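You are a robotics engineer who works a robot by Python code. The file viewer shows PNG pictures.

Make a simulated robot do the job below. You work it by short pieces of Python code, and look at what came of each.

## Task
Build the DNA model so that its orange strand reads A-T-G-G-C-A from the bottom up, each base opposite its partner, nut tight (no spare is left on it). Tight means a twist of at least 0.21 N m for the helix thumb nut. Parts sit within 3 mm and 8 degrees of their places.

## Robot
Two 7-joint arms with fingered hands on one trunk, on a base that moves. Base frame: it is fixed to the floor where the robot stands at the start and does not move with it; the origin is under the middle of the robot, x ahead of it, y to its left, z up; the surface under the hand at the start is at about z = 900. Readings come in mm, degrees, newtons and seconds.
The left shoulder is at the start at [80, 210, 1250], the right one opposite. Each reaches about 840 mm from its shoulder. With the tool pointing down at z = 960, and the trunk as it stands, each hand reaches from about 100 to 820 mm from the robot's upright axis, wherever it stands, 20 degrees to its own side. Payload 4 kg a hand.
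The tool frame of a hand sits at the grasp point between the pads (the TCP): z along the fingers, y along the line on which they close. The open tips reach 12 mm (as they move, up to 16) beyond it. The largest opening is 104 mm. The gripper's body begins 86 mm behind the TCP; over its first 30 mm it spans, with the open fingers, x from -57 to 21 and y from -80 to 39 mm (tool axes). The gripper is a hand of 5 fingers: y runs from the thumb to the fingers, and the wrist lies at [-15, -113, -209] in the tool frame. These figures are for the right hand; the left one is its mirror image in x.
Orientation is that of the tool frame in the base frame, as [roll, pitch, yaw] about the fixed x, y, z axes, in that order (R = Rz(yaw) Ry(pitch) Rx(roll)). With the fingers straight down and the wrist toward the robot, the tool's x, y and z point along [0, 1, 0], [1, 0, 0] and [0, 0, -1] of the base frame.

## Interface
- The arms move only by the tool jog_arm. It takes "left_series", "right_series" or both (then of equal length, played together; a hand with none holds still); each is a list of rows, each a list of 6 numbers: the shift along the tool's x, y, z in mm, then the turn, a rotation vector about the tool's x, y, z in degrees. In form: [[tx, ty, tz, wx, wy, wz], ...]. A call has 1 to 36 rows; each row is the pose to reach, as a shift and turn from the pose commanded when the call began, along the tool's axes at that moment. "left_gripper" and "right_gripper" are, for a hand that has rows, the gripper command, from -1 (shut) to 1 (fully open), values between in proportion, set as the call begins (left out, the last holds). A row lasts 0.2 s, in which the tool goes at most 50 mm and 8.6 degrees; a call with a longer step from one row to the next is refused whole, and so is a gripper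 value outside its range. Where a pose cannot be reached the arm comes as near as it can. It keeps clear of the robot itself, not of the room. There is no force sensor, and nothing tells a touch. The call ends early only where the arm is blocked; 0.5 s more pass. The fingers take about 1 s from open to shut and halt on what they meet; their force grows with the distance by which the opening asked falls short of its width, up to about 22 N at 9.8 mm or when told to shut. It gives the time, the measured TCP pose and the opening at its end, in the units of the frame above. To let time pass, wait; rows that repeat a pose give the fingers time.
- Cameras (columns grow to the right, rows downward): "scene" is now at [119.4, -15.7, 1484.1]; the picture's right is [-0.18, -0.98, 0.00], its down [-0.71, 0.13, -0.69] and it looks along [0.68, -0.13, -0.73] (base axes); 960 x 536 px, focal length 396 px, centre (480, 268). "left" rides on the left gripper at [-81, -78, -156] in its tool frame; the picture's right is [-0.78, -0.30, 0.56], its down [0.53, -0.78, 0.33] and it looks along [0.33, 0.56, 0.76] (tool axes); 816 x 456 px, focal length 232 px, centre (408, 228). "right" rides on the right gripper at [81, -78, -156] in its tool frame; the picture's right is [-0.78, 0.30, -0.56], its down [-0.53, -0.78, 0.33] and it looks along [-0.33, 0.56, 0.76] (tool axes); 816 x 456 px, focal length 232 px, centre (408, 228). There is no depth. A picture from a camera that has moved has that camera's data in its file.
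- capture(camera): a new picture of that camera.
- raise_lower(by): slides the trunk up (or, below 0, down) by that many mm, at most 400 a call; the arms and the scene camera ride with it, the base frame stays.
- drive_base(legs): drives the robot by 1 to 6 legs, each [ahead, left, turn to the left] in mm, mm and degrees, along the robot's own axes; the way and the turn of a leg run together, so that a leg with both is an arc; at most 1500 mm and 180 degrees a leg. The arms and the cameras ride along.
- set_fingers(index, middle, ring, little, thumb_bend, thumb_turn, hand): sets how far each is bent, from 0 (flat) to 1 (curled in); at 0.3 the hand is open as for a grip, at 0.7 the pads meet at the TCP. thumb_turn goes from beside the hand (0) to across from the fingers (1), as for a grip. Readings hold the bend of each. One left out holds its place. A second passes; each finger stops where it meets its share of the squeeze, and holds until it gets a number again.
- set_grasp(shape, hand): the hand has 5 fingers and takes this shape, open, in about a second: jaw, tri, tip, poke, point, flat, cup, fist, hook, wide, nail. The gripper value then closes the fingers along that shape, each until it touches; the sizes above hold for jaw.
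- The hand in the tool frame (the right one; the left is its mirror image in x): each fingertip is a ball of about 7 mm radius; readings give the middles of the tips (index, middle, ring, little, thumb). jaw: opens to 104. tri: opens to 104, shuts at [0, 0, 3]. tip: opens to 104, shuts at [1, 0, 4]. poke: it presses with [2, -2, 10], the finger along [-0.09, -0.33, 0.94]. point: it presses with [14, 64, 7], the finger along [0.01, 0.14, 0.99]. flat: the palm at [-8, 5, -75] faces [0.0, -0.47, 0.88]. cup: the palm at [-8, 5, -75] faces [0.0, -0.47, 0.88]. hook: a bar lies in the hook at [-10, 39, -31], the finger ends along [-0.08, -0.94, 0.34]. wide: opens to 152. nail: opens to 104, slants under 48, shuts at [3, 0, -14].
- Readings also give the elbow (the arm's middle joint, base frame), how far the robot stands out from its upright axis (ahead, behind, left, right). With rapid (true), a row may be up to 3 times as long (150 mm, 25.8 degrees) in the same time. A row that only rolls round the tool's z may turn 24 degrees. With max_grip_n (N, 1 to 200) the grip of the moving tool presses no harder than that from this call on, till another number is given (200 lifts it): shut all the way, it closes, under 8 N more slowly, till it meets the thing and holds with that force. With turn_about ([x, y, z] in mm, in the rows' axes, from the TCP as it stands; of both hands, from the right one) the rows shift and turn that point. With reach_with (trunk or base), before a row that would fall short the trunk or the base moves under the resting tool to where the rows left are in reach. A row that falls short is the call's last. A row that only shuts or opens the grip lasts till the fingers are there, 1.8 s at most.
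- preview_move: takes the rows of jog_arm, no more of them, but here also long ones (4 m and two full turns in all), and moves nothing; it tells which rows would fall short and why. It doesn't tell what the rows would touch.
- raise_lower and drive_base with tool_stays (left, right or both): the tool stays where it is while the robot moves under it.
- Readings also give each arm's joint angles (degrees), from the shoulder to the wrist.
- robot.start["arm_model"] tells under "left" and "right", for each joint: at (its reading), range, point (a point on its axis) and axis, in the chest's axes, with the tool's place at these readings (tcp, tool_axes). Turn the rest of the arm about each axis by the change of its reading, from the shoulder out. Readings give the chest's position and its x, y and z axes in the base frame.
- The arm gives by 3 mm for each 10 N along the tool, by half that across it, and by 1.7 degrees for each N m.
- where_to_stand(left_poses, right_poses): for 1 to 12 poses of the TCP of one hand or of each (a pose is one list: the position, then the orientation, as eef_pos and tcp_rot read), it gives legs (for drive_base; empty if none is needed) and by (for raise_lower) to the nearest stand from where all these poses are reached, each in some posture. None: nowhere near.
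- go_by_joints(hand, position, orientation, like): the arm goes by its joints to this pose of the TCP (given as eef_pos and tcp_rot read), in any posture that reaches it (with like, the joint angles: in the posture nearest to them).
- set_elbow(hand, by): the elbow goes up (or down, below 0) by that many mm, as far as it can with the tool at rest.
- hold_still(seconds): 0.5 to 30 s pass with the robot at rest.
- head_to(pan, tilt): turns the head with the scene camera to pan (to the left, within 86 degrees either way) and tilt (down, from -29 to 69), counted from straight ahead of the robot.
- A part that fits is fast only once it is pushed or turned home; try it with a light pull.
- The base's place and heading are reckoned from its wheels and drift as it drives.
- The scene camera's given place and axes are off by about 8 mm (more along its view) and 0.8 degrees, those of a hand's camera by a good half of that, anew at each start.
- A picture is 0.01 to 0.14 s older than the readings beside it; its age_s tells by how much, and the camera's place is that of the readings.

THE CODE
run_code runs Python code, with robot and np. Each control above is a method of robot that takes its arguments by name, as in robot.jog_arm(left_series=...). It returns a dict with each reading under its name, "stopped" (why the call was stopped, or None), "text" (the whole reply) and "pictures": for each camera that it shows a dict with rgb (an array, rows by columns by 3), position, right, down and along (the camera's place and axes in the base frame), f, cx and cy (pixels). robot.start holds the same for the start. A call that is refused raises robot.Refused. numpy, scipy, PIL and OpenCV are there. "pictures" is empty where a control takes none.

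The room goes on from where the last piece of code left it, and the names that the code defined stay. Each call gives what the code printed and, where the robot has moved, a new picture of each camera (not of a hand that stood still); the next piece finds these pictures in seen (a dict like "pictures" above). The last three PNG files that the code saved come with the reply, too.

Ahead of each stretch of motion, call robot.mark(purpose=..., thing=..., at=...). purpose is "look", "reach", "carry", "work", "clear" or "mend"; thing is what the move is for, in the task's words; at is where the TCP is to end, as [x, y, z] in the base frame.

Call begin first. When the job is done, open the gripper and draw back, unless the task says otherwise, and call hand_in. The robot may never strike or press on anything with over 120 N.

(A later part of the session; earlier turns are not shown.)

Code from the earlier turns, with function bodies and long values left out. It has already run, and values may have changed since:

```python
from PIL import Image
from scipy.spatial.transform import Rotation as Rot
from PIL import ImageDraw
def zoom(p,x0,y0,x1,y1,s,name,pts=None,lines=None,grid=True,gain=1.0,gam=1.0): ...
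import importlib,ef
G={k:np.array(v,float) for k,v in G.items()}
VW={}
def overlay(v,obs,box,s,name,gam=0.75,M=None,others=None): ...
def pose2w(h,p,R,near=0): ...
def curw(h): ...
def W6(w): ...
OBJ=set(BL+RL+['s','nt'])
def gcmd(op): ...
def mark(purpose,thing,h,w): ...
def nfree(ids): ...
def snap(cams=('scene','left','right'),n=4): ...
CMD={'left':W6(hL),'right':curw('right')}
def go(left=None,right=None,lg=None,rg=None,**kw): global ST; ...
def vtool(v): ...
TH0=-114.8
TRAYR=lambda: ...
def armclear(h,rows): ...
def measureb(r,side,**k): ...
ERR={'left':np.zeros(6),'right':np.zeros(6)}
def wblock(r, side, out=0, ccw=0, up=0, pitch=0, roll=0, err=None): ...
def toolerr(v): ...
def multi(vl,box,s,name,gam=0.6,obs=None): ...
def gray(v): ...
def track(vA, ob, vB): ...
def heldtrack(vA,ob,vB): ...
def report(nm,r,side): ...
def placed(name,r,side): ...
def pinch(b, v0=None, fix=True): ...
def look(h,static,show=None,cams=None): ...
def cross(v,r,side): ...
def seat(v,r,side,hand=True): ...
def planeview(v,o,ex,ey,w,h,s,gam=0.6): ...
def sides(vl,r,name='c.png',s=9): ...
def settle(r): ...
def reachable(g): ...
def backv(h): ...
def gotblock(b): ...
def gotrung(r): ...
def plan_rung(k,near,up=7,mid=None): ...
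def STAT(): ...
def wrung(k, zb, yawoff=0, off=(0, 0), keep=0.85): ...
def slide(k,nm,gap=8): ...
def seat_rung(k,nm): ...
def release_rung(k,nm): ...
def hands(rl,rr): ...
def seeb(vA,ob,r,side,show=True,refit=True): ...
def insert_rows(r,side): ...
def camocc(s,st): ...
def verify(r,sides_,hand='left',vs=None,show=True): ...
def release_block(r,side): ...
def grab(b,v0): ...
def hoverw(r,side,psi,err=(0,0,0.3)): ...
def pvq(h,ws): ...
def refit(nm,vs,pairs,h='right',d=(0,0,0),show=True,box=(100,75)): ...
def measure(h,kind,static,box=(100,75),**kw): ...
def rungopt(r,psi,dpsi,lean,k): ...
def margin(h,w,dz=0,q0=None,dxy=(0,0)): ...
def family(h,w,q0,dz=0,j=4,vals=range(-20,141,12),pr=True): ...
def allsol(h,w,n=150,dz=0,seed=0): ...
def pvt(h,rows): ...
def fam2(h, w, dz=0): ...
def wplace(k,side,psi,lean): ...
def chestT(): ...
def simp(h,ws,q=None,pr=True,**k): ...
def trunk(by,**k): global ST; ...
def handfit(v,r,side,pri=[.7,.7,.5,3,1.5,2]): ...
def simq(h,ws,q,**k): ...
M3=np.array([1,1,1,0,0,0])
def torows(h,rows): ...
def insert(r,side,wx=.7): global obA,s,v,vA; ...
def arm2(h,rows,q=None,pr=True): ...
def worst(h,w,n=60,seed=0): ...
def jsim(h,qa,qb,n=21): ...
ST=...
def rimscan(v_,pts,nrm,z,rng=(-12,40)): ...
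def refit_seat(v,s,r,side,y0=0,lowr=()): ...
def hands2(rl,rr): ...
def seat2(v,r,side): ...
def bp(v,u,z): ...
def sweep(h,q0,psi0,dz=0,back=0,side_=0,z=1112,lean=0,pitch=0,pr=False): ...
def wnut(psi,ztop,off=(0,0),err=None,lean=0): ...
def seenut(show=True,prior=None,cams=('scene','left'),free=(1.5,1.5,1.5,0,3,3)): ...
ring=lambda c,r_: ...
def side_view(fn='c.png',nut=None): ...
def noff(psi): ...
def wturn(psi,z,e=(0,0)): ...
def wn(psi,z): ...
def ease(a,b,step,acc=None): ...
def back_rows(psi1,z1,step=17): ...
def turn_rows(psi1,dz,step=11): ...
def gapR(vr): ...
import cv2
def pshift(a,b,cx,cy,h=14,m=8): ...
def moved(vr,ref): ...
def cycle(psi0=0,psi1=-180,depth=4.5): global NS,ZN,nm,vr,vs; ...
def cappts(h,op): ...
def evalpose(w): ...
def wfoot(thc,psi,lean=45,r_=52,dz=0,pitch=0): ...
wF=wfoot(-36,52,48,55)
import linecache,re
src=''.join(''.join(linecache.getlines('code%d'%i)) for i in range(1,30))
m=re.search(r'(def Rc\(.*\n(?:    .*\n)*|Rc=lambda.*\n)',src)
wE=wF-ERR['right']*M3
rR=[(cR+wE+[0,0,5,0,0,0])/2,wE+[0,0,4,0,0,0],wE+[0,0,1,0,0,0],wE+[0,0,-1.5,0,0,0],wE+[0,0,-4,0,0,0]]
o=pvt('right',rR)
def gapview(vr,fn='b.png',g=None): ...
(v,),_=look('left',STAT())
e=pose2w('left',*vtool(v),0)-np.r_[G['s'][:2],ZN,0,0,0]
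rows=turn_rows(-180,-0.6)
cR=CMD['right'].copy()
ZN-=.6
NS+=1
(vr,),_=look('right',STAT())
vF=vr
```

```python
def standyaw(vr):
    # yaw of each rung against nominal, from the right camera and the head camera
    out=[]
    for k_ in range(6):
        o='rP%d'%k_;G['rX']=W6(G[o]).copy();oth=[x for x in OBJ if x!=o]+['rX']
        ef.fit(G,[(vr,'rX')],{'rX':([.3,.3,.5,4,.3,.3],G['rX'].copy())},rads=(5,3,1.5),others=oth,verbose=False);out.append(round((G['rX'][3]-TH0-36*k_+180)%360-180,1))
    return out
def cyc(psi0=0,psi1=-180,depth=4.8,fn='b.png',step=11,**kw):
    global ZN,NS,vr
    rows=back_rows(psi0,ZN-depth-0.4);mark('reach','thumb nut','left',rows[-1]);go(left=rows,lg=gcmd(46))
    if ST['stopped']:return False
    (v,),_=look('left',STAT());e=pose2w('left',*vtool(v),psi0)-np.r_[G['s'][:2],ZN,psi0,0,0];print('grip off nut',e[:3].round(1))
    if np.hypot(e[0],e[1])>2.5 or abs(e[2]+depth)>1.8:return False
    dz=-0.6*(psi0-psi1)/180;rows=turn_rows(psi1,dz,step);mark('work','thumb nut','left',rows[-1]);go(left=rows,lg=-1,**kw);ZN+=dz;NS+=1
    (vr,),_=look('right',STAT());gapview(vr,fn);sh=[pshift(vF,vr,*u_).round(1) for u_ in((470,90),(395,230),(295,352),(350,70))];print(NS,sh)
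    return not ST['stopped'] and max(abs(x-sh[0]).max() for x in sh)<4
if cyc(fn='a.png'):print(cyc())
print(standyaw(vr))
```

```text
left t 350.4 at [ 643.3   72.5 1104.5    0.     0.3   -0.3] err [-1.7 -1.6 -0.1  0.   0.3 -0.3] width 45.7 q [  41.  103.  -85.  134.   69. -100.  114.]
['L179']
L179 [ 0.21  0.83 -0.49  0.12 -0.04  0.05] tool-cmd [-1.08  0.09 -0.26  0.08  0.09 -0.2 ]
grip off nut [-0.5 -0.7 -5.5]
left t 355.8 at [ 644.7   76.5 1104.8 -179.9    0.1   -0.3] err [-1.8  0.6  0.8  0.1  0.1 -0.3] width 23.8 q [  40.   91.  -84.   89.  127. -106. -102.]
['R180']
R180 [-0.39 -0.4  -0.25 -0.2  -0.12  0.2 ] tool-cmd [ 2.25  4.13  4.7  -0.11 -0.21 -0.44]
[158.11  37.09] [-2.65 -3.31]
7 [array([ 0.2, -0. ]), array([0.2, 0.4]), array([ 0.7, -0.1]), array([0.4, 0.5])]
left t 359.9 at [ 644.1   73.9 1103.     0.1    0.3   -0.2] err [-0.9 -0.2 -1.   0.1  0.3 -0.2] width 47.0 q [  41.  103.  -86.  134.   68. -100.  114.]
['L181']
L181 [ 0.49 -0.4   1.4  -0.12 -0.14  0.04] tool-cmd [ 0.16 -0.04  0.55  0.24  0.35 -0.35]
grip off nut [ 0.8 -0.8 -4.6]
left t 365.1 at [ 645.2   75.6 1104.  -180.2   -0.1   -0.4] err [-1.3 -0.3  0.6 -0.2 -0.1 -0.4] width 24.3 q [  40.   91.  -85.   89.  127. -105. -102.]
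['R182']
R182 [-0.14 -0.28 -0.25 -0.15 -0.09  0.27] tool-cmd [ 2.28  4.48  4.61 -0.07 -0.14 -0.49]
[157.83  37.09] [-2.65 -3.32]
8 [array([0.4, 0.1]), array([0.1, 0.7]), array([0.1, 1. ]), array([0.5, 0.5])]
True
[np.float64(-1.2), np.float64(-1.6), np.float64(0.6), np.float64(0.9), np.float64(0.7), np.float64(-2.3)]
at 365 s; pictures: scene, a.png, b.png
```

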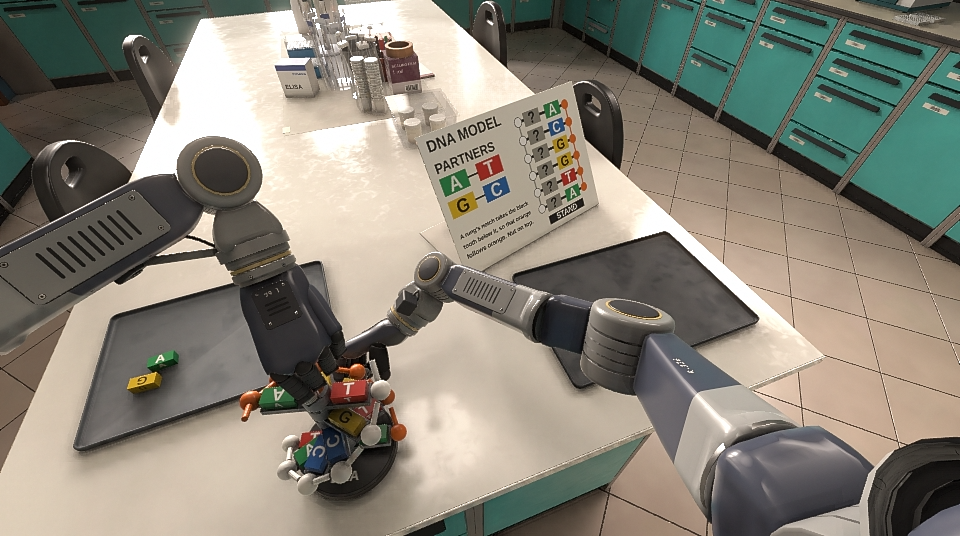

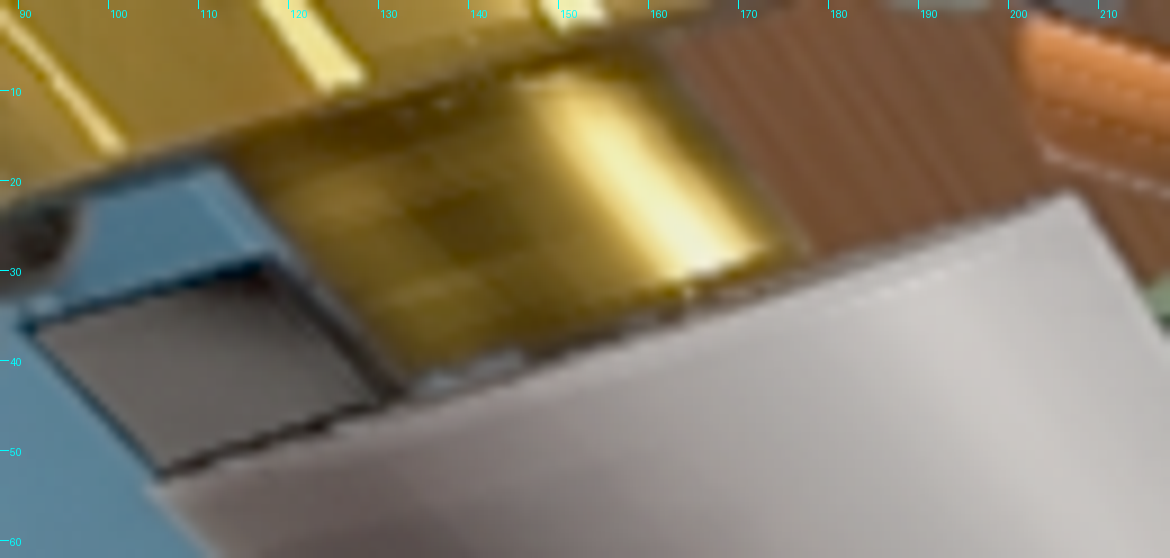

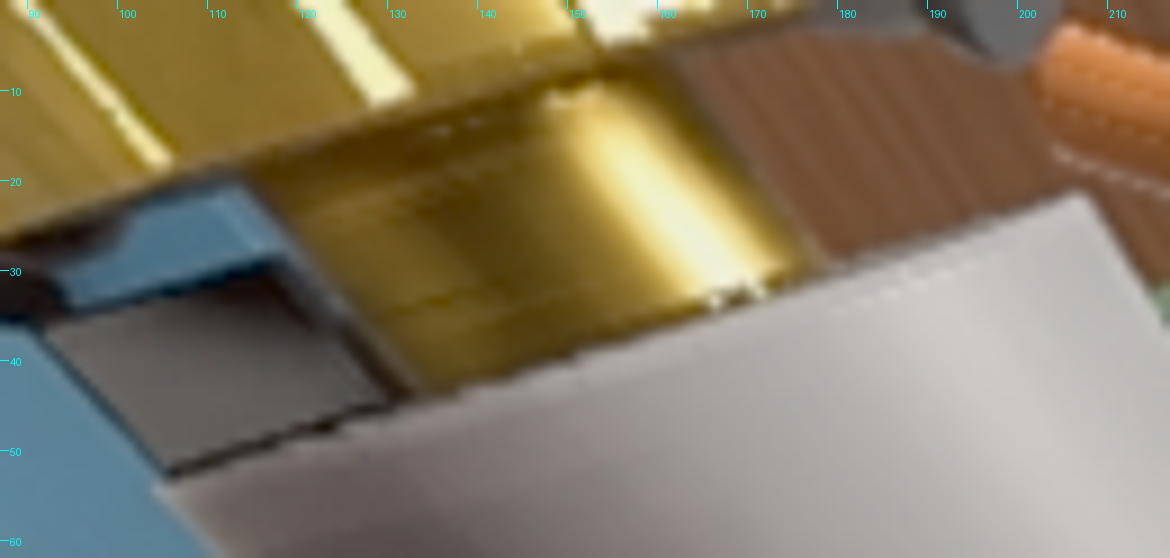

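```python
vSeat=vr
rows=back_rows(0,ZN-4.8-0.3);mark('reach','thumb nut','left',rows[-1]);go(left=rows,lg=gcmd(46))
(v0,),_=look('left',STAT());e=pose2w('left',*vtool(v0),0)-np.r_[G['s'][:2],ZN,0,0,0];print('grip off nut',e[:3].round(1))
vr0,=snap(('right',))
if np.hypot(e[0],e[1])<2.5 and abs(e[2]+4.8)<1.8:
    rows=turn_rows(-25,-0.05,6);mark('work','thumb nut','left',rows[-1]);go(left=rows,lg=-1,max_grip_n=15)
    (vr,),_=look('right',STAT());(v,),_=look('left',STAT())
    multi([v0,v],(380,240,455,315),9,'a.png',gam=.6);multi([vr0,vr],(70,0,215,60),5,'b.png',gam=.6);print(ST['left_fingertips'][0],ST['left_fingertips'][4],standyaw(vr))
```

```text
left t 369.3 at [ 644.2   73.9 1103.3    0.2    0.1   -0.1] err [-0.8 -0.2 -0.2  0.2  0.1 -0.1] width 44.4 q [  41.  103.  -85.  133.   69. -100.  113.]
['L183']
L183 [-0.45  0.64  0.49  0.08  0.05  0.3 ] tool-cmd [-0.31  0.57  0.17  0.49  0.11 -0.22]
grip off nut [ 0.3 -0.2 -4.9]
['R184']
left t 371.6 at [ 645.7   75.2 1103.9  -25.    -0.2    0. ] err [ 1.   0.3  0.4  0.  -0.2  0. ] width 14.6 q [ 56.  97. -82. 137.  64. -84.  81.]
['R185']
R185 [ 0.54  0.14  0.81 -0.25 -0.52  0.7 ] tool-cmd [ 2.85  5.27  4.56  0.44 -0.45 -0.53]
['L186']
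L186 [ 0.17 -0.76  0.81  0.01 -0.08  1.16] tool-cmd [ 0.79 -0.38  0.35  1.2  -0.26 -0.05]
[0.0, 14.4, 4.4] [-0.7, -17.0, 3.2] [np.float64(-1.4), np.float64(-1.9), np.float64(0.1), np.float64(0.4), np.float64(0.1), np.float64(-3.2)]
at 372 s; pictures: scene, left, a.png, b.png
```

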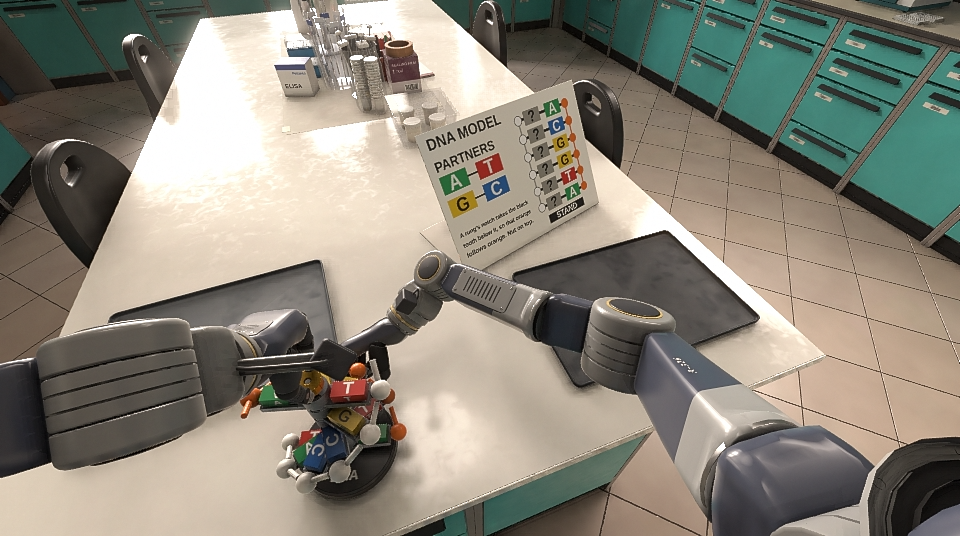

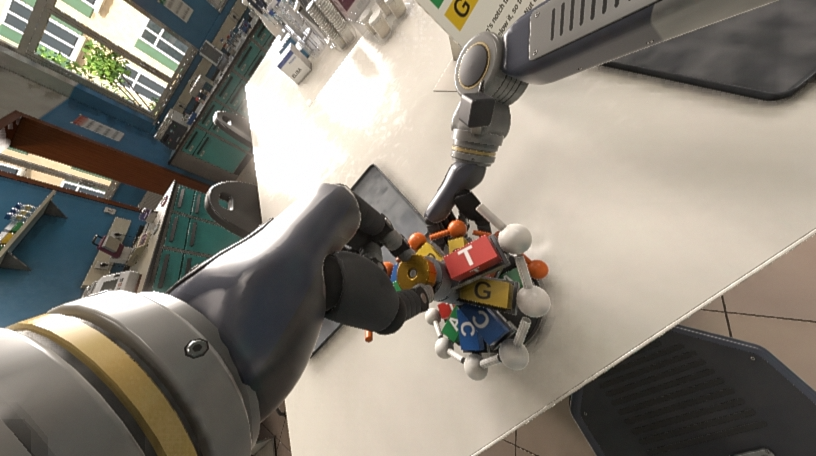

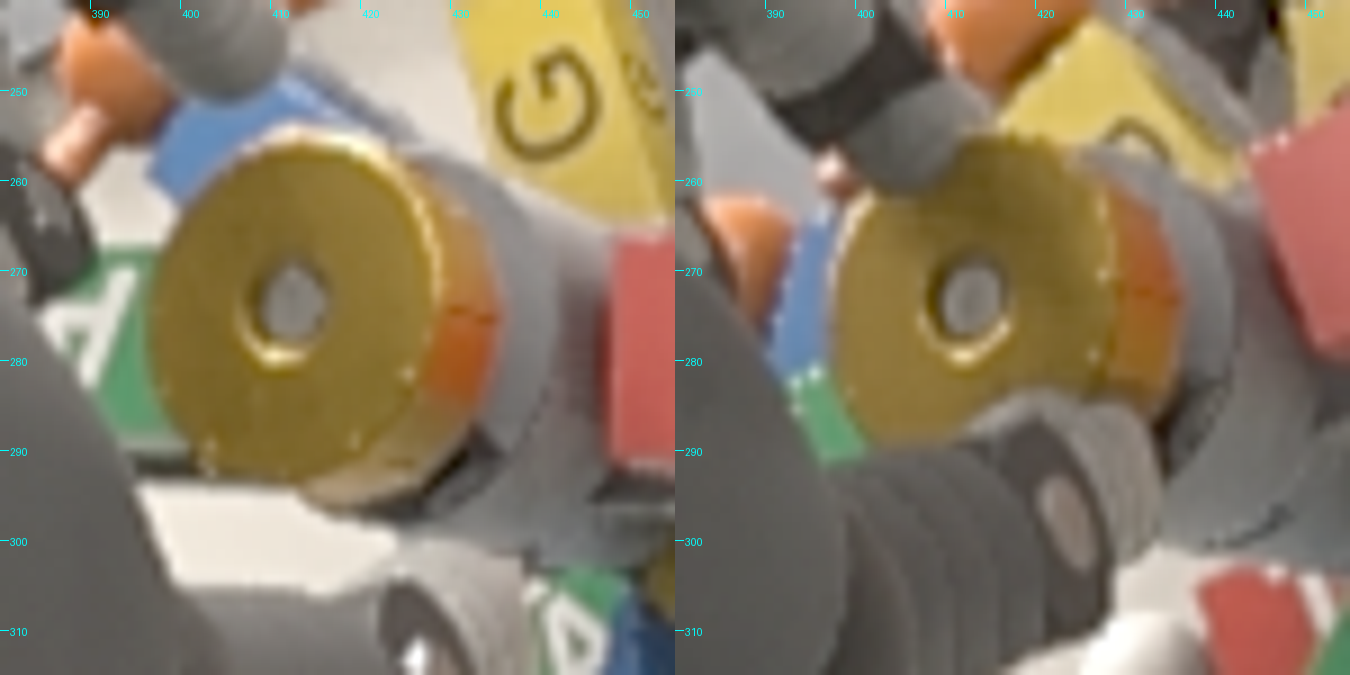

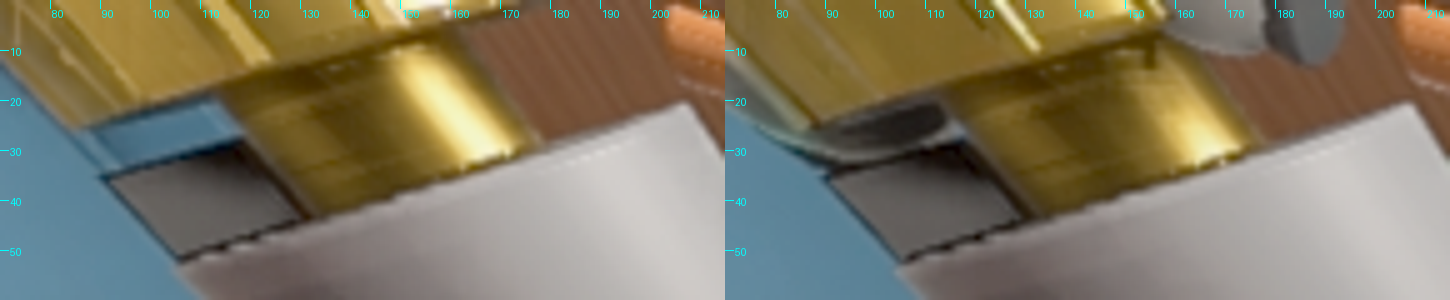

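```python
def rotbetween(a,b,show=None):
    g=lambda x:cv2.cvtColor(np.clip(x['rgb'],0,255).astype(np.uint8),cv2.COLOR_RGB2GRAY)
    ga,gb=g(a),g(b);pts=cv2.goodFeaturesToTrack(ga,500,.01,6)[:,0]
    q,ok,er_=cv2.calcOpticalFlowPyrLK(ga,gb,pts[:,None],None,winSize=(17,17),maxLevel=2);q=q[:,0];ok=ok[:,0]>0
    ray=lambda u:(lambda d:d/np.linalg.norm(d,axis=1)[:,None])(np.c_[(u-[a['cx'],a['cy']])/a['f'],np.ones(len(u))])
    cp,Rw=ef.campose(a,G);A_,B_=ray(pts),ray(q);W=A_@Rw.T
    t=np.where(W[:,2]<-.05,(904-cp[2])/np.minimum(W[:,2],-.05),9e3)
    hand=((pts[:,0]<450)&(pts[:,1]>170)&(pts[:,1]>300-(pts[:,0]-150)*.75)&(pts[:,1]>275))|((pts[:,0]>150)&(pts[:,0]<450)&(pts[:,1]>170))
    ok&=(t>800)&~hand&(pts.min(1)>10)&(pts[:,0]<806)&(pts[:,1]<446)
    for i in range(4):
        Rr,_=Rot.align_vectors(A_[ok],B_[ok]);e=np.linalg.norm(Rr.apply(B_)-A_,axis=1)*a['f'];ok&=e<max(2.5*np.median(e[ok]),.08)
    rv_=Rw@Rr.as_rotvec(degrees=True);print('features',ok.sum(),'resid px',np.median(e[ok]).round(2),'turn about base x,y,z',rv_.round(3),'twist N m',round(-rv_[2]/1.7,3));return rv_
vT=v;w_b=curw('left')
mark('clear','thumb nut','left',CMD['left']);go(left=[CMD['left']],lg=gcmd(46))
(v,),_=look('left',STAT());(vr1,),_=look('right',STAT());rotbetween(vT,v);print(curw('left')-w_b)
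multi([vT,v],(380,240,455,315),9,'a.png',gam=.6);multi([vr,vr1],(70,0,215,60),5,'b.png',gam=.6)
```

```text
left t 373.2 at [ 645.4   75.5 1103.4  -25.    -0.1    0.1] err [ 0.7  0.6 -0.   0.  -0.1  0.1] width 46.4 q [ 56.  97. -82. 137.  64. -84.  81.]
['L187']
L187 [-0.08 -0.62  0.78 -0.05 -0.13  0.89] tool-cmd [ 0.27  0.14 -0.1   1.01 -0.17 -0.07]
['R188']
R188 [ 0.47  0.27  0.85 -0.23 -0.51  0.71] tool-cmd [ 2.8   5.37  4.58  0.45 -0.45 -0.54]
features 179 resid px 0.07 turn about base x,y,z [-0.04  0.09 -0.31] twist N m 0.18
[-0.31  0.3  -0.5   0.    0.1   0.1 ]
at 373 s; pictures: scene, left, a.png, b.png
```

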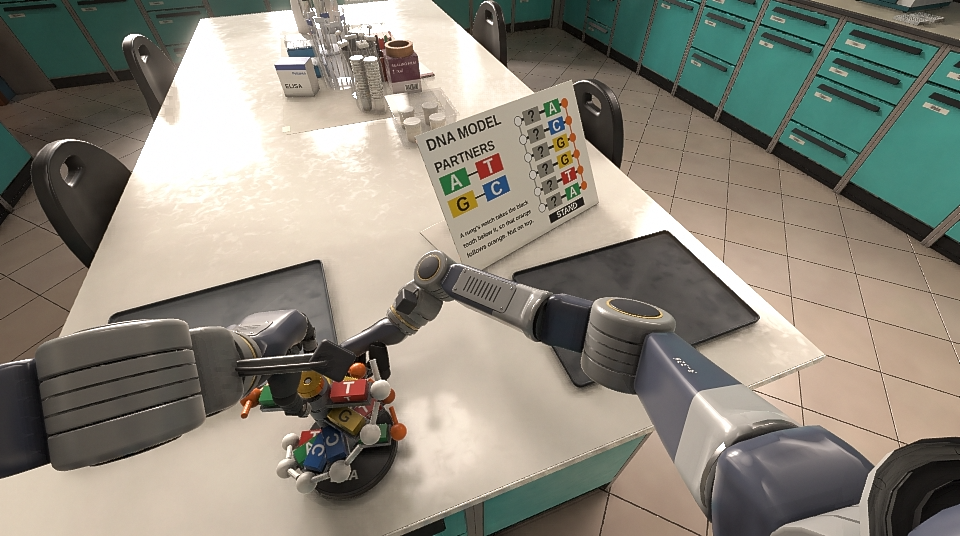

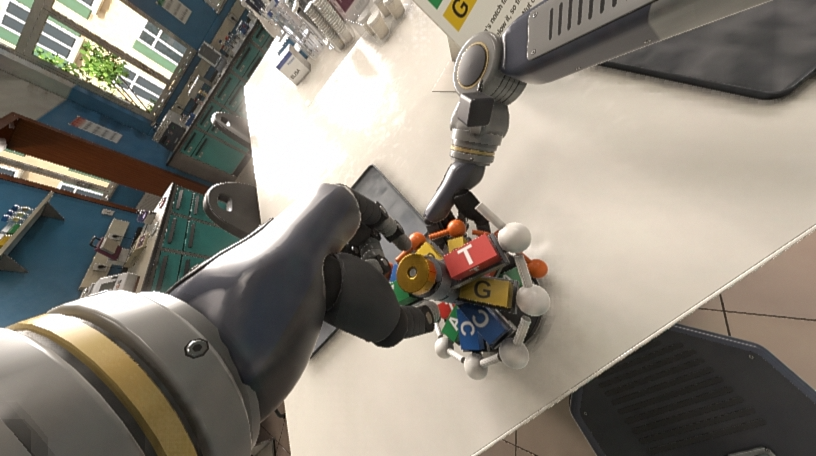

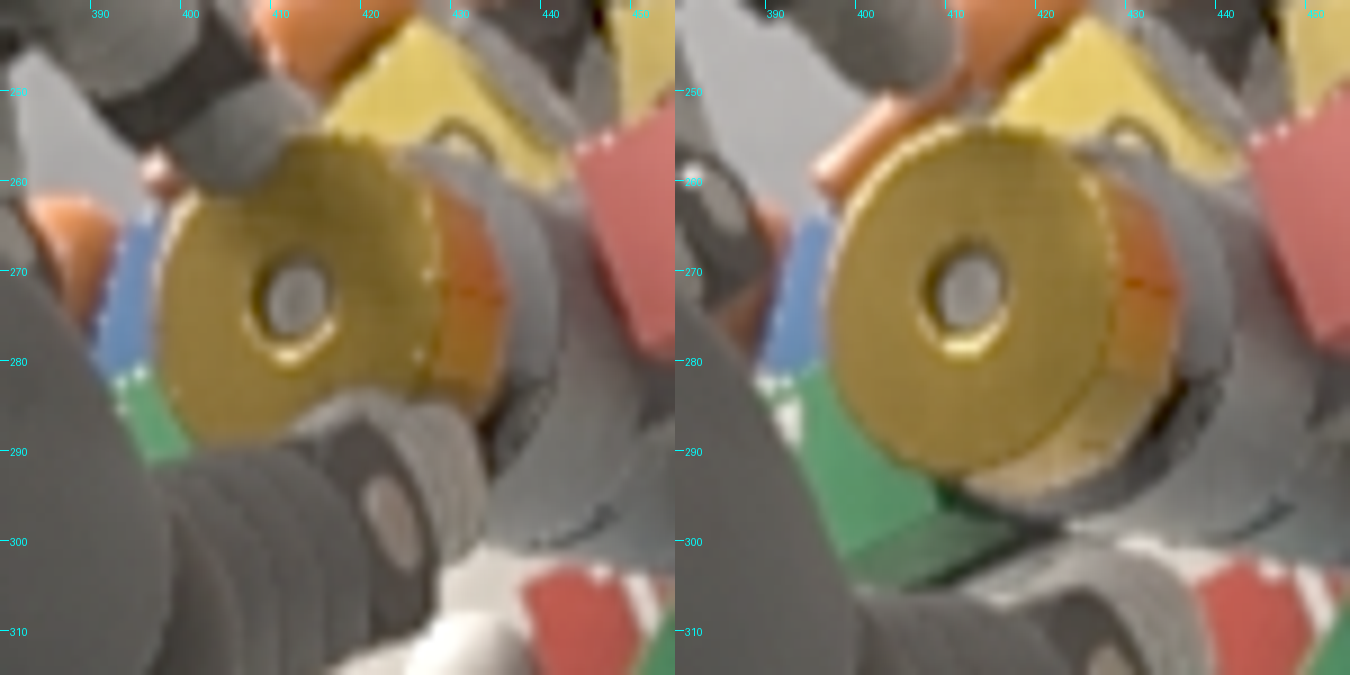

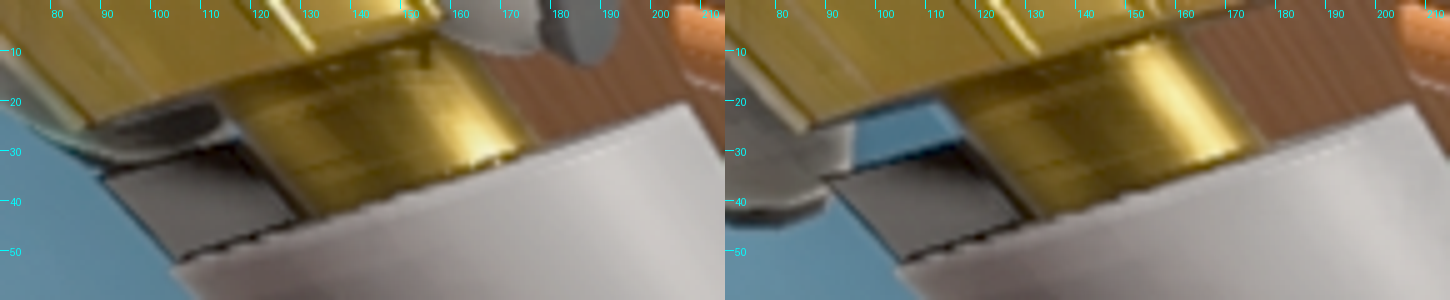

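```python
c=CMD['left'].copy();vrA=vr1;vLA=v
mark('reach','thumb nut','left',c+[0,0,-2.3,0,0,0]);go(left=[c+[0,-0.3,-2.3,0,0,0]])
rows=turn_rows(-50,-0.05,5);mark('work','thumb nut','left',rows[-1]);go(left=rows,lg=-1,max_grip_n=18)
(vr,),_=look('right',STAT());(v,),_=look('left',STAT())
multi([vLA,v],(380,240,455,315),9,'a.png',gam=.6);multi([vrA,vr],(70,0,215,60),5,'b.png',gam=.6);print(ST['left_fingertips'][0],ST['left_fingertips'][4],standyaw(vr),[pshift(vF,vr,*u_).round(1) for u_ in((470,90),(395,230),(295,352),(350,70))])
```

```text
left t 373.7 at [ 643.5   74.2 1101.3  -25.    -0.1    0. ] err [-1.2 -0.4  0.1  0.  -0.1  0. ] width 46.6 q [ 56.  97. -83. 137.  64. -84.  81.]
left t 376.8 at [ 644.9   74.9 1099.6  -50.2   -0.1   -0.2] err [ 0.3  0.1 -1.5 -0.2 -0.1 -0.2] width 22.9 q [ 68.  92. -82. 135.  72. -66.  43.]
['R189']
R189 [ 0.5   0.41  1.26 -0.33 -0.5   0.83] tool-cmd [ 3.2   5.56  4.64  0.47 -0.45 -0.42]
['L190']
L190 [ 0.06 -0.04  0.68  0.11  0.12  1.13] tool-cmd [ 0.1  -0.19 -0.66  1.02  0.03 -0.11]
[-4.4, 18.6, 3.5] [1.0, -19.0, 2.9] [np.float64(-1.7), np.float64(-2.0), np.float64(-0.1), np.float64(0.2), np.float64(-0.3), np.float64(-3.6)] [array([ 1.2, -0.8]), array([-0.6,  4.1]), array([-0.3,  1. ]), array([2. , 0.2])]
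at 377 s; pictures: scene, left, a.png, b.png
```

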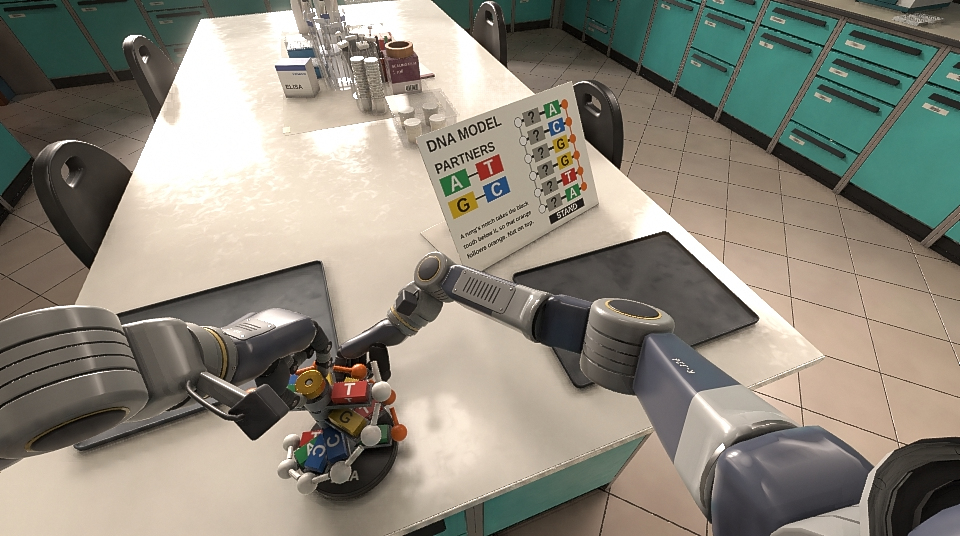

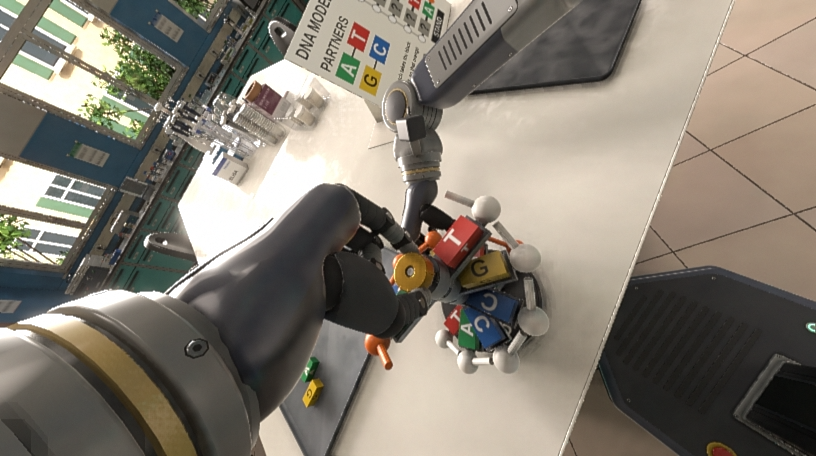

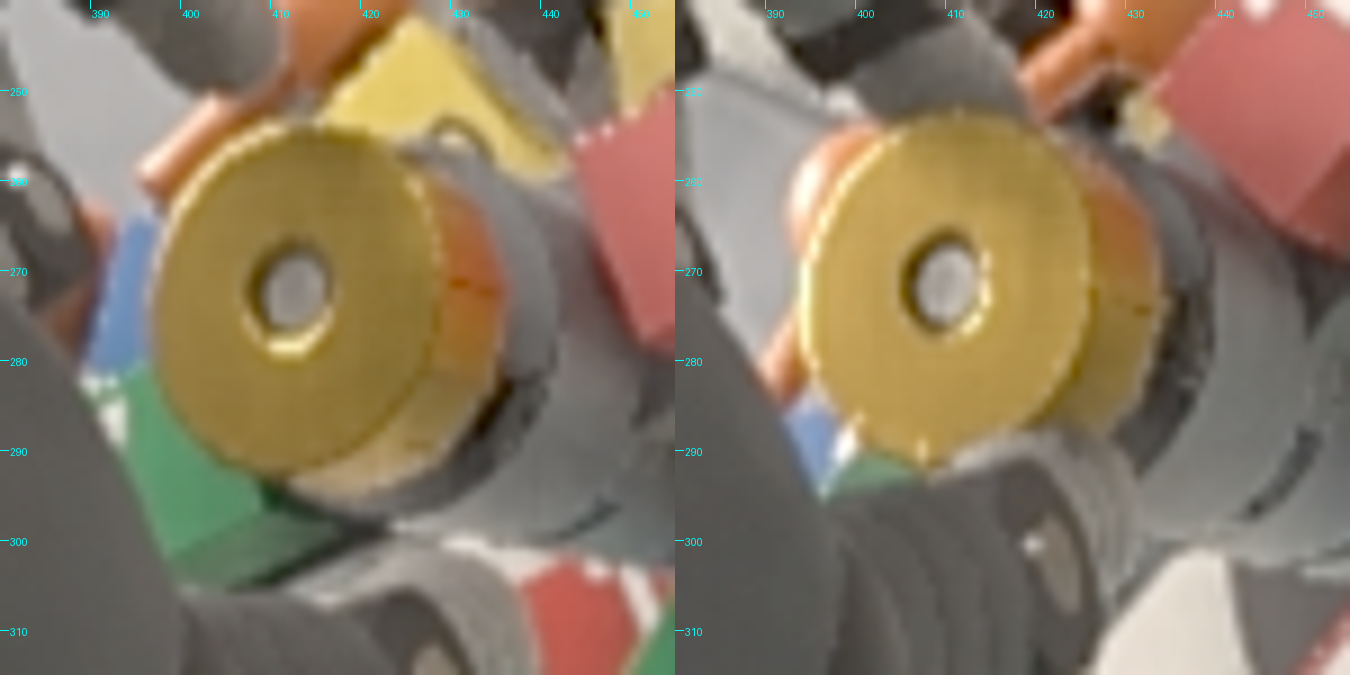

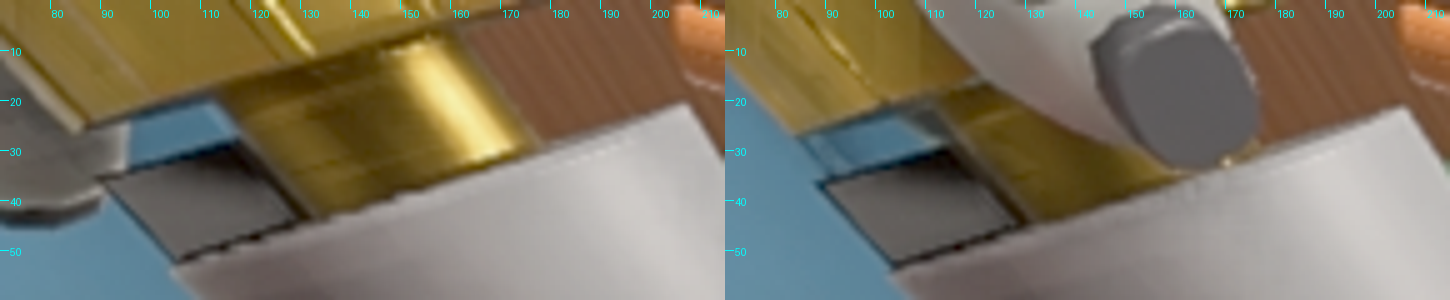

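```python
vT=v;w_b=curw('left');vrT=vr
mark('clear','thumb nut','left',CMD['left']);go(left=[CMD['left']],lg=gcmd(46))
(v,),_=look('left',STAT());(vr1,),_=look('right',STAT());rotbetween(vT,v);print(curw('left')-w_b)
multi([vT,v],(380,240,455,315),9,'a.png',gam=.6);multi([vrA,vr1],(70,0,215,60),5,'b.png',gam=.6);print(standyaw(vr1))
```

```text
left t 378.5 at [ 644.6   75.2 1101.   -50.2   -0.1   -0.1] err [ 0.   0.4 -0.1 -0.2 -0.1 -0.1] width 44.0 q [ 68.  92. -82. 134.  72. -66.  43.]
['L191']
L191 [-0.37 -0.65  0.73  0.01  0.02  1.15] tool-cmd [-0.65 -0.46  0.35  1.01  0.11 -0.05]
['R192']
R192 [ 0.58  0.3   1.23 -0.31 -0.5   0.82] tool-cmd [ 3.01  5.46  4.67  0.44 -0.46 -0.47]
features 281 resid px 0.1 turn about base x,y,z [-0.05  0.12 -0.01] twist N m 0.005
[-0.3  0.3  1.4  0.   0.   0.1]
[np.float64(-1.5), np.float64(-2.0), np.float64(-0.1), np.float64(0.2), np.float64(-0.4), np.float64(-3.5)]
at 379 s; pictures: scene, left, a.png, b.png
```

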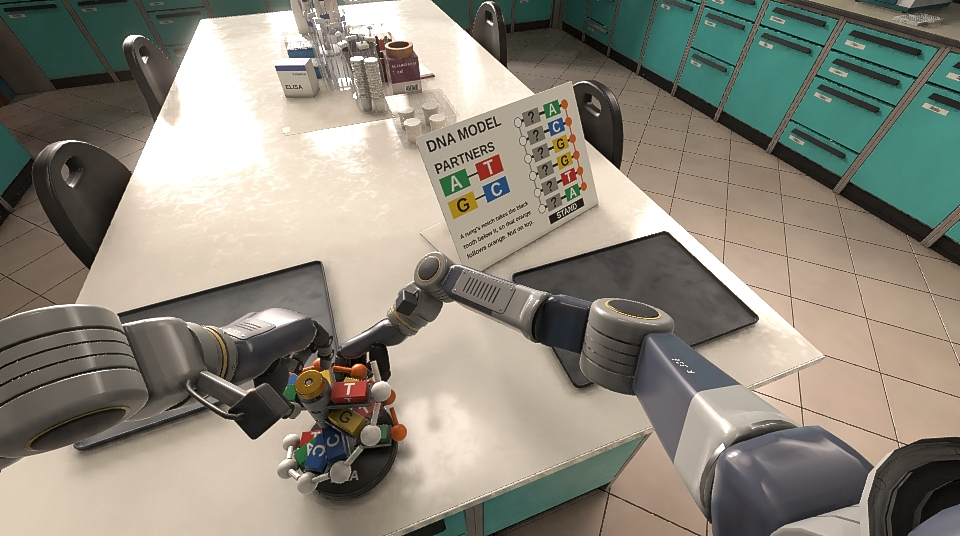

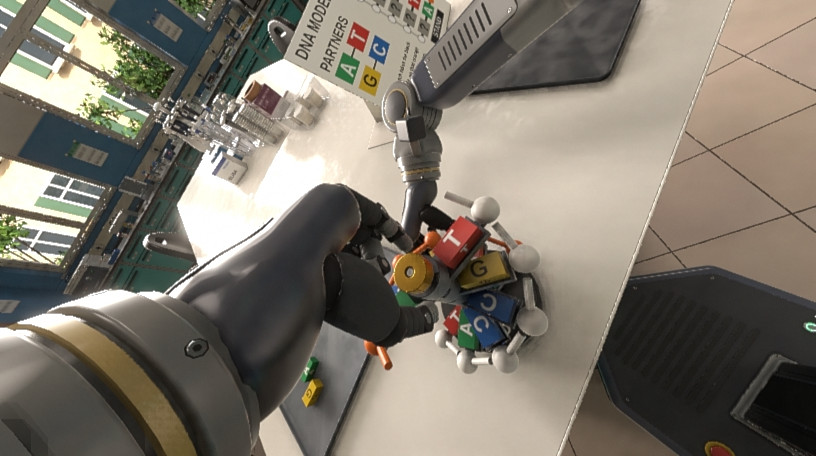

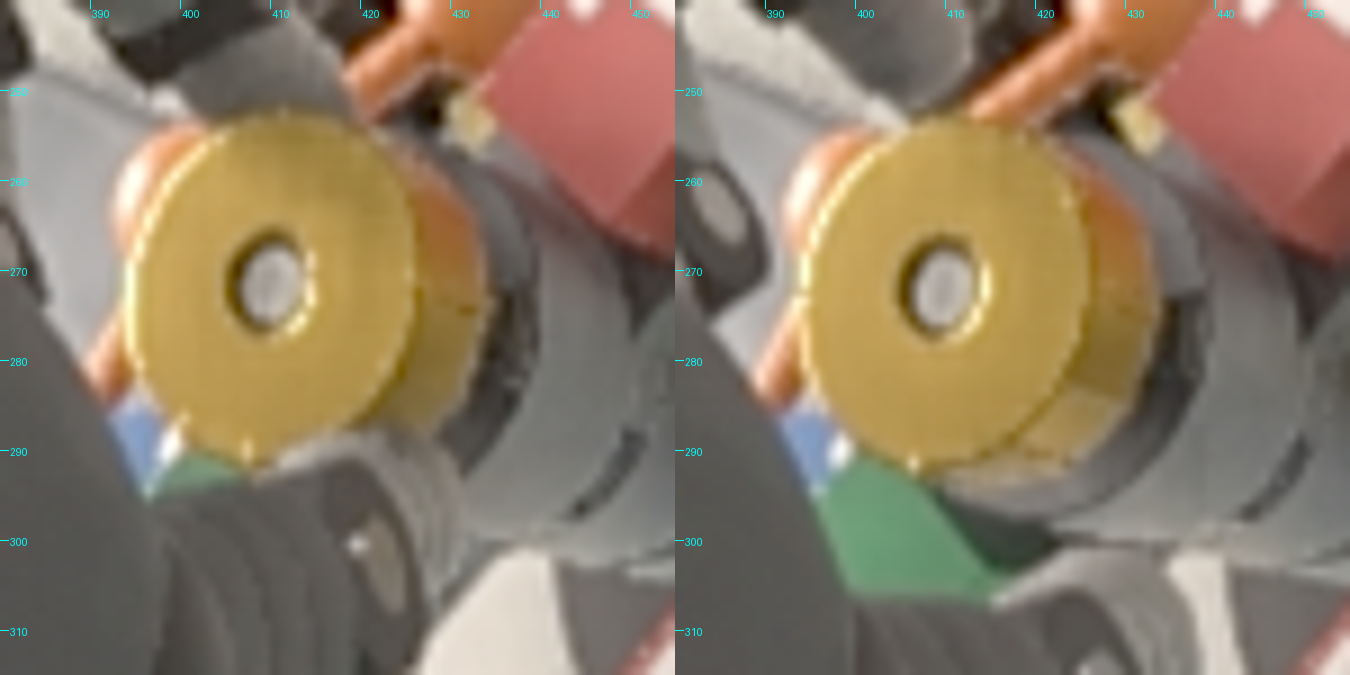

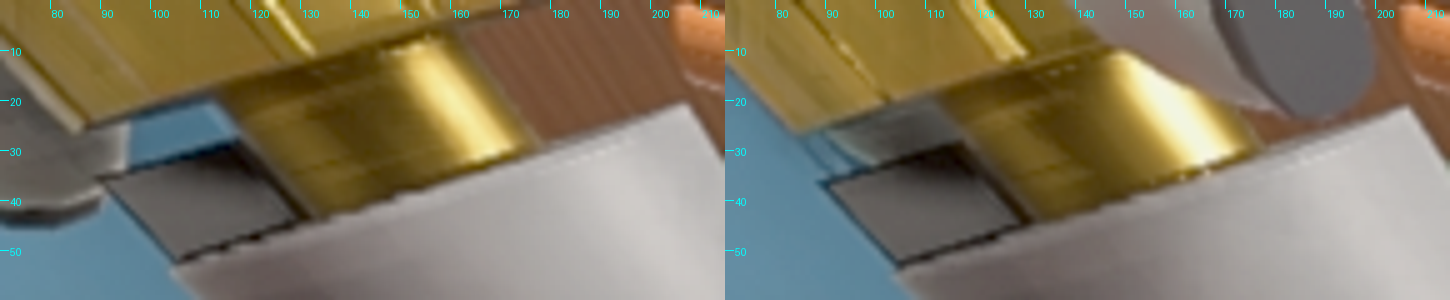

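```python
from scipy.ndimage import map_coordinates,gaussian_filter1d
def unwrap(v,zs,a0,a1,cen=None,R_=15.3):
    cp=ef.campose(v,G);cen=G['s'][:2] if cen is None else cen;an=np.arange(a0,a1,.5);im=np.zeros((len(zs),len(an),3))
    for i,z in enumerate(zs):
        U=np.array([ef.pj(v,cp,np.r_[cen+R_*np.array([np.cos(np.radians(a)),np.sin(np.radians(a))]),z]) for a in an])
        for ch in range(3):im[i,:,ch]=map_coordinates(v['rgb'][...,ch].astype(float),[U[:,1],U[:,0]],order=1,mode='nearest')
    return an,im
def regR(v):
    oth=list(OBJ);fr=nfree([v['id']]);ef.fit(G,[(v,o) for o in STAT()],fr,rads=(3,1.5),others=oth,verbose=False)
for x in(vr0,):regR(x)
rowsim=[]
for x in(vSeat,vr0,vrA,vrT,vr1):
    an,im=unwrap(x,np.arange(1102,1094,-.25),-160,20);rowsim+=[np.repeat(im,2,0),np.zeros((4,len(an),3))]
im=np.vstack(rowsim);im=Image.fromarray((255*(np.clip(im,0,255)/255)**.6).astype(np.uint8)).resize((len(an)*3,im.shape[0]*2));d=ImageDraw.Draw(im)
for a in range(-150,20,10):d.text(((a+160)*6,0),str(a),fill=(0,255,255));d.line([((a+160)*6,10),((a+160)*6,im.size[1])],fill=(0,255,255) if a%30==0 else (0,90,90))
im.save('a.png')
```

```text
at 379 s; pictures: a.png
```

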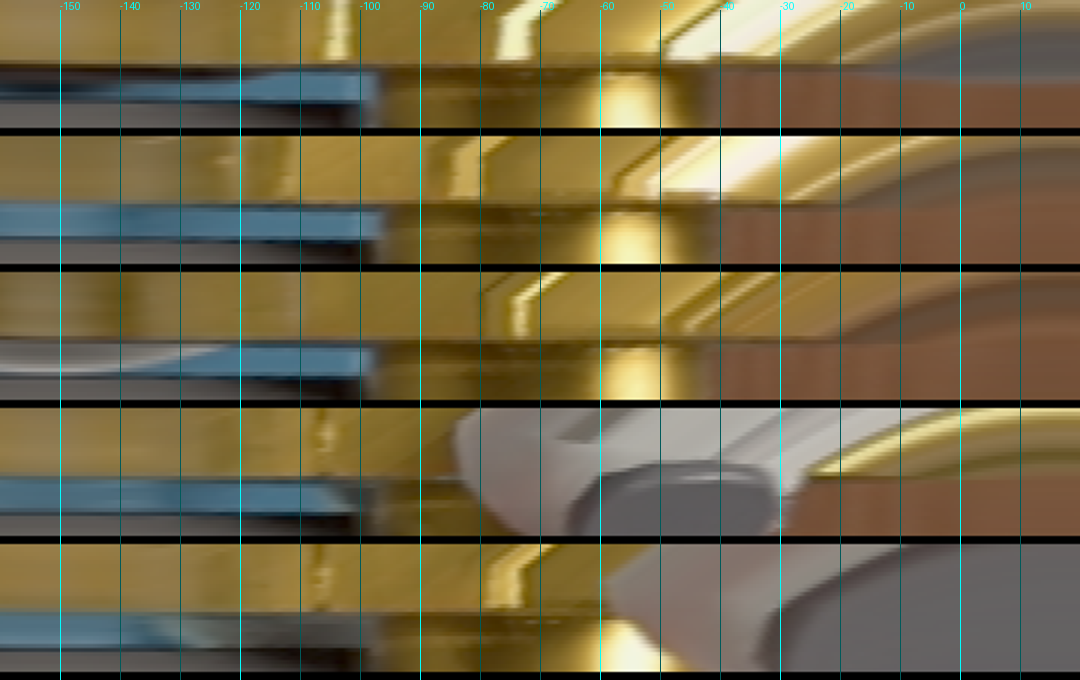

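```python
vv=VW if isinstance(VW,dict) else {x['id']:x for x in VW}
ids=['L147','L172','L186','L190']
multi([vv[i] for i in ids],(365,205,445,320),4,'a.png',gam=.55)
for i in ['L147','L148','L156','L158','L160','L164','L172','L186','L187','L190','L191']:
    s_=vv[i]['st'];print(i,s_['left_width'],s_['left_fingertips'][0],s_['left_fingertips'][4],s_['left_bend'])
print(ST['text'])
```

```text
L147 25.0 [0.7, 18.1, 3.8] [-0.1, -21.5, 2.7] [0.61, 0.97, 0.99, 0.99, 0.6, 1.0]
L148 25.0 [0.7, 18.1, 3.8] [-0.1, -21.5, 2.7] [0.61, 1.0, 1.0, 1.0, 0.6, 1.0]
L156 25.1 [0.0, 19.2, 4.2] [0.2, -20.4, 3.8] [0.6, 1.0, 1.0, 1.0, 0.6, 1.0]
L158 25.7 [0.0, 19.2, 4.2] [1.0, -20.5, 2.1] [0.6, 1.0, 1.0, 1.0, 0.6, 1.0]
L160 24.3 [-0.1, 17.3, 4.3] [0.3, -21.9, 2.8] [0.61, 1.0, 1.0, 1.0, 0.6, 1.0]
L164 26.0 [-0.6, 19.7, 3.6] [-0.4, -20.1, 2.9] [0.6, 1.0, 1.0, 1.0, 0.61, 1.0]
L172 26.0 [0.0, 19.5, 4.7] [0.2, -19.5, 3.0] [0.6, 1.0, 1.0, 1.0, 0.6, 1.0]
L186 14.6 [0.0, 14.4, 4.4] [-0.7, -17.0, 3.2] [0.63, 1.0, 1.0, 1.0, 0.63, 1.0]
L187 46.4 [-0.8, 30.7, 4.0] [0.1, -31.4, 3.2] [0.52, 0.93, 0.95, 0.96, 0.52, 1.0]
L190 22.9 [-4.4, 18.6, 3.5] [1.0, -19.0, 2.9] [0.61, 1.0, 1.0, 1.0, 0.62, 1.0]
L191 44.0 [0.2, 30.1, 5.7] [1.1, -31.0, 3.1] [0.51, 0.93, 0.95, 0.97, 0.53, 1.0]
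t: 378.5
left_eef_pos: [645.3, 75.1, 1104.7]
left_tcp_rot: [179.9, -0.1, 39.8]
left_width: 44.0
left_shape: tip
left_bend: [0.51, 0.93, 0.95, 0.97, 0.53, 1.0]
left_fingertips: [[0.2, 30.1, 5.7], [9.2, -4.2, -47.2], [24.3, -6.4, -56.5], [37.0, -7.3, -62.4], [1.1, -31.0, 3.1]]
left_joint angles: [68.4, 91.9, -82.1, 134.5, 72.5, -65.7, 42.8]
left_elbow: [589.7, 472.7, 1294.1]
right_eef_pos: [692.8, 41.5, 927.4]
right_tcp_rot: [179.4, -48.1, 142.1]
right_width: 29.4
right_shape: tip
right_bend: [0.61, 0.93, 0.96, 0.97, 0.6, 1.0]
right_fingertips: [[0.6, 18.6, 2.6], [-9.2, -4.2, -48.2], [-25.2, -6.2, -57.2], [-35.8, -8.2, -63.3], [2.9, -22.0, 2.6]]
right_joint angles: [-2.0, 59.6, -76.0, 36.7, 121.7, -72.2, -37.3]
right_elbow: [478.3, -253.5, 1128.2]
left joints allow a turn about the tool's z of: [220.0, -110.0]
trunk travel left (down, up): [-660.0, 180.0]
robot x, y, heading: [250.3, 73.2, -21.8]
stands out: [603.0, 270.0, 558.0, 292.0]
chest position: [250.9, 77.6, 1286.9]
chest axes: [[0.9272, -0.3746, -0.0019], [0.3746, 0.9272, -0.0007], [0.002, 0.0, 1.0]]
head pan, tilt: [-10.6, 46.4]
at 379 s; pictures: a.png
```

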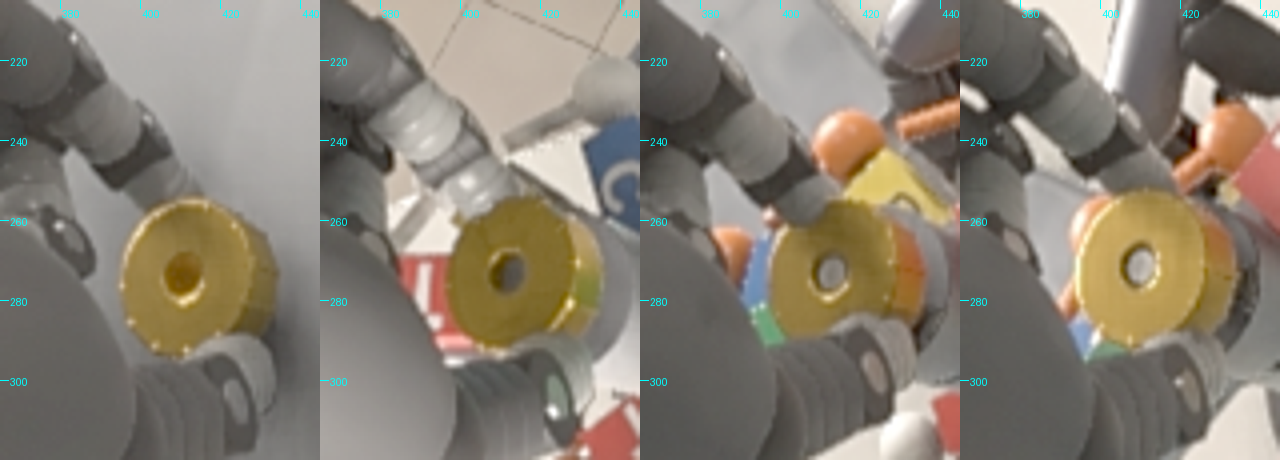

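```python
def strip(vl,fn='b.png'):
    rowsim=[]
    for x in vl:
        an,im=unwrap(x,np.arange(1101,1095.5,-.25),-135,-35);rowsim+=[np.repeat(im,2,0),np.zeros((3,len(an),3))]
    im=np.vstack(rowsim);im=Image.fromarray((255*(np.clip(im,0,255)/255)**.6).astype(np.uint8)).resize((len(an)*6,im.shape[0]*2));d=ImageDraw.Draw(im)
    for a in range(-130,-35,5):d.text(((a+135)*12,0),str(a),fill=(0,255,255));d.line([((a+135)*12,10),((a+135)*12,im.size[1])],fill=(0,255,255) if a%30==0 else (0,90,90))
    im.save(fn)
c=CMD['left'].copy();rows=[wn(a,c[2]+1.0*f) for a,f in((-46,.5),(-38,1),(-31,1))]
mark('reach','thumb nut','left',rows[-1]);go(left=rows)
(vL_0,),_=look('left',STAT());(vR_0,),_=look('right',STAT())
rows=turn_rows(-40,0,3);mark('work','thumb nut','left',rows[-1]);go(left=rows,lg=-1,max_grip_n=15)
(vL_1,),_=look('left',STAT());(vR_1,),_=look('right',STAT());print(ST['left_fingertips'][0],ST['left_fingertips'][4])
strip([vr1,vR_0,vR_1]);multi([vL_0,vL_1],(365,215,450,320),7,'a.png',gam=.55)
```

```text
left t 379.5 at [ 645.    74.7 1102.2  -30.8    0.1   -0.1] err [ 0.4 -0.4  0.1  0.2  0.1 -0.1] width 44.0 q [ 60.  96. -82. 137.  65. -78.  73.]
['L193']
L193 [-0.24  0.47  0.49  0.04 -0.08  0.36] tool-cmd [-0.67 -0.13  0.6   0.57  0.09 -0.15]
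['R194']
R194 [ 0.56  0.48  1.26 -0.28 -0.46  0.78] tool-cmd [ 2.95  5.35  4.65  0.43 -0.4  -0.52]
left t 382.0 at [ 644.1   75.1 1102.7  -40.1   -0.     0.1] err [-0.6  0.1  0.6 -0.1 -0.   0.1] width 22.5 q [ 64.  96. -81. 136.  69. -71.  59.]
['L195']
L195 [ 1.29 -0.7  -0.   -0.05  0.09  1.04] tool-cmd [ 0.63 -0.73  0.54  1.01  0.07  0.13]
['R196']
R196 [ 0.83  0.19  1.19 -0.41 -0.36  0.65] tool-cmd [ 3.42  5.08  4.56  0.28 -0.4  -0.34]
[0.6, 17.6, 4.2] [-0.9, -21.4, 3.0]
at 382 s; pictures: scene, left, b.png, a.png
```

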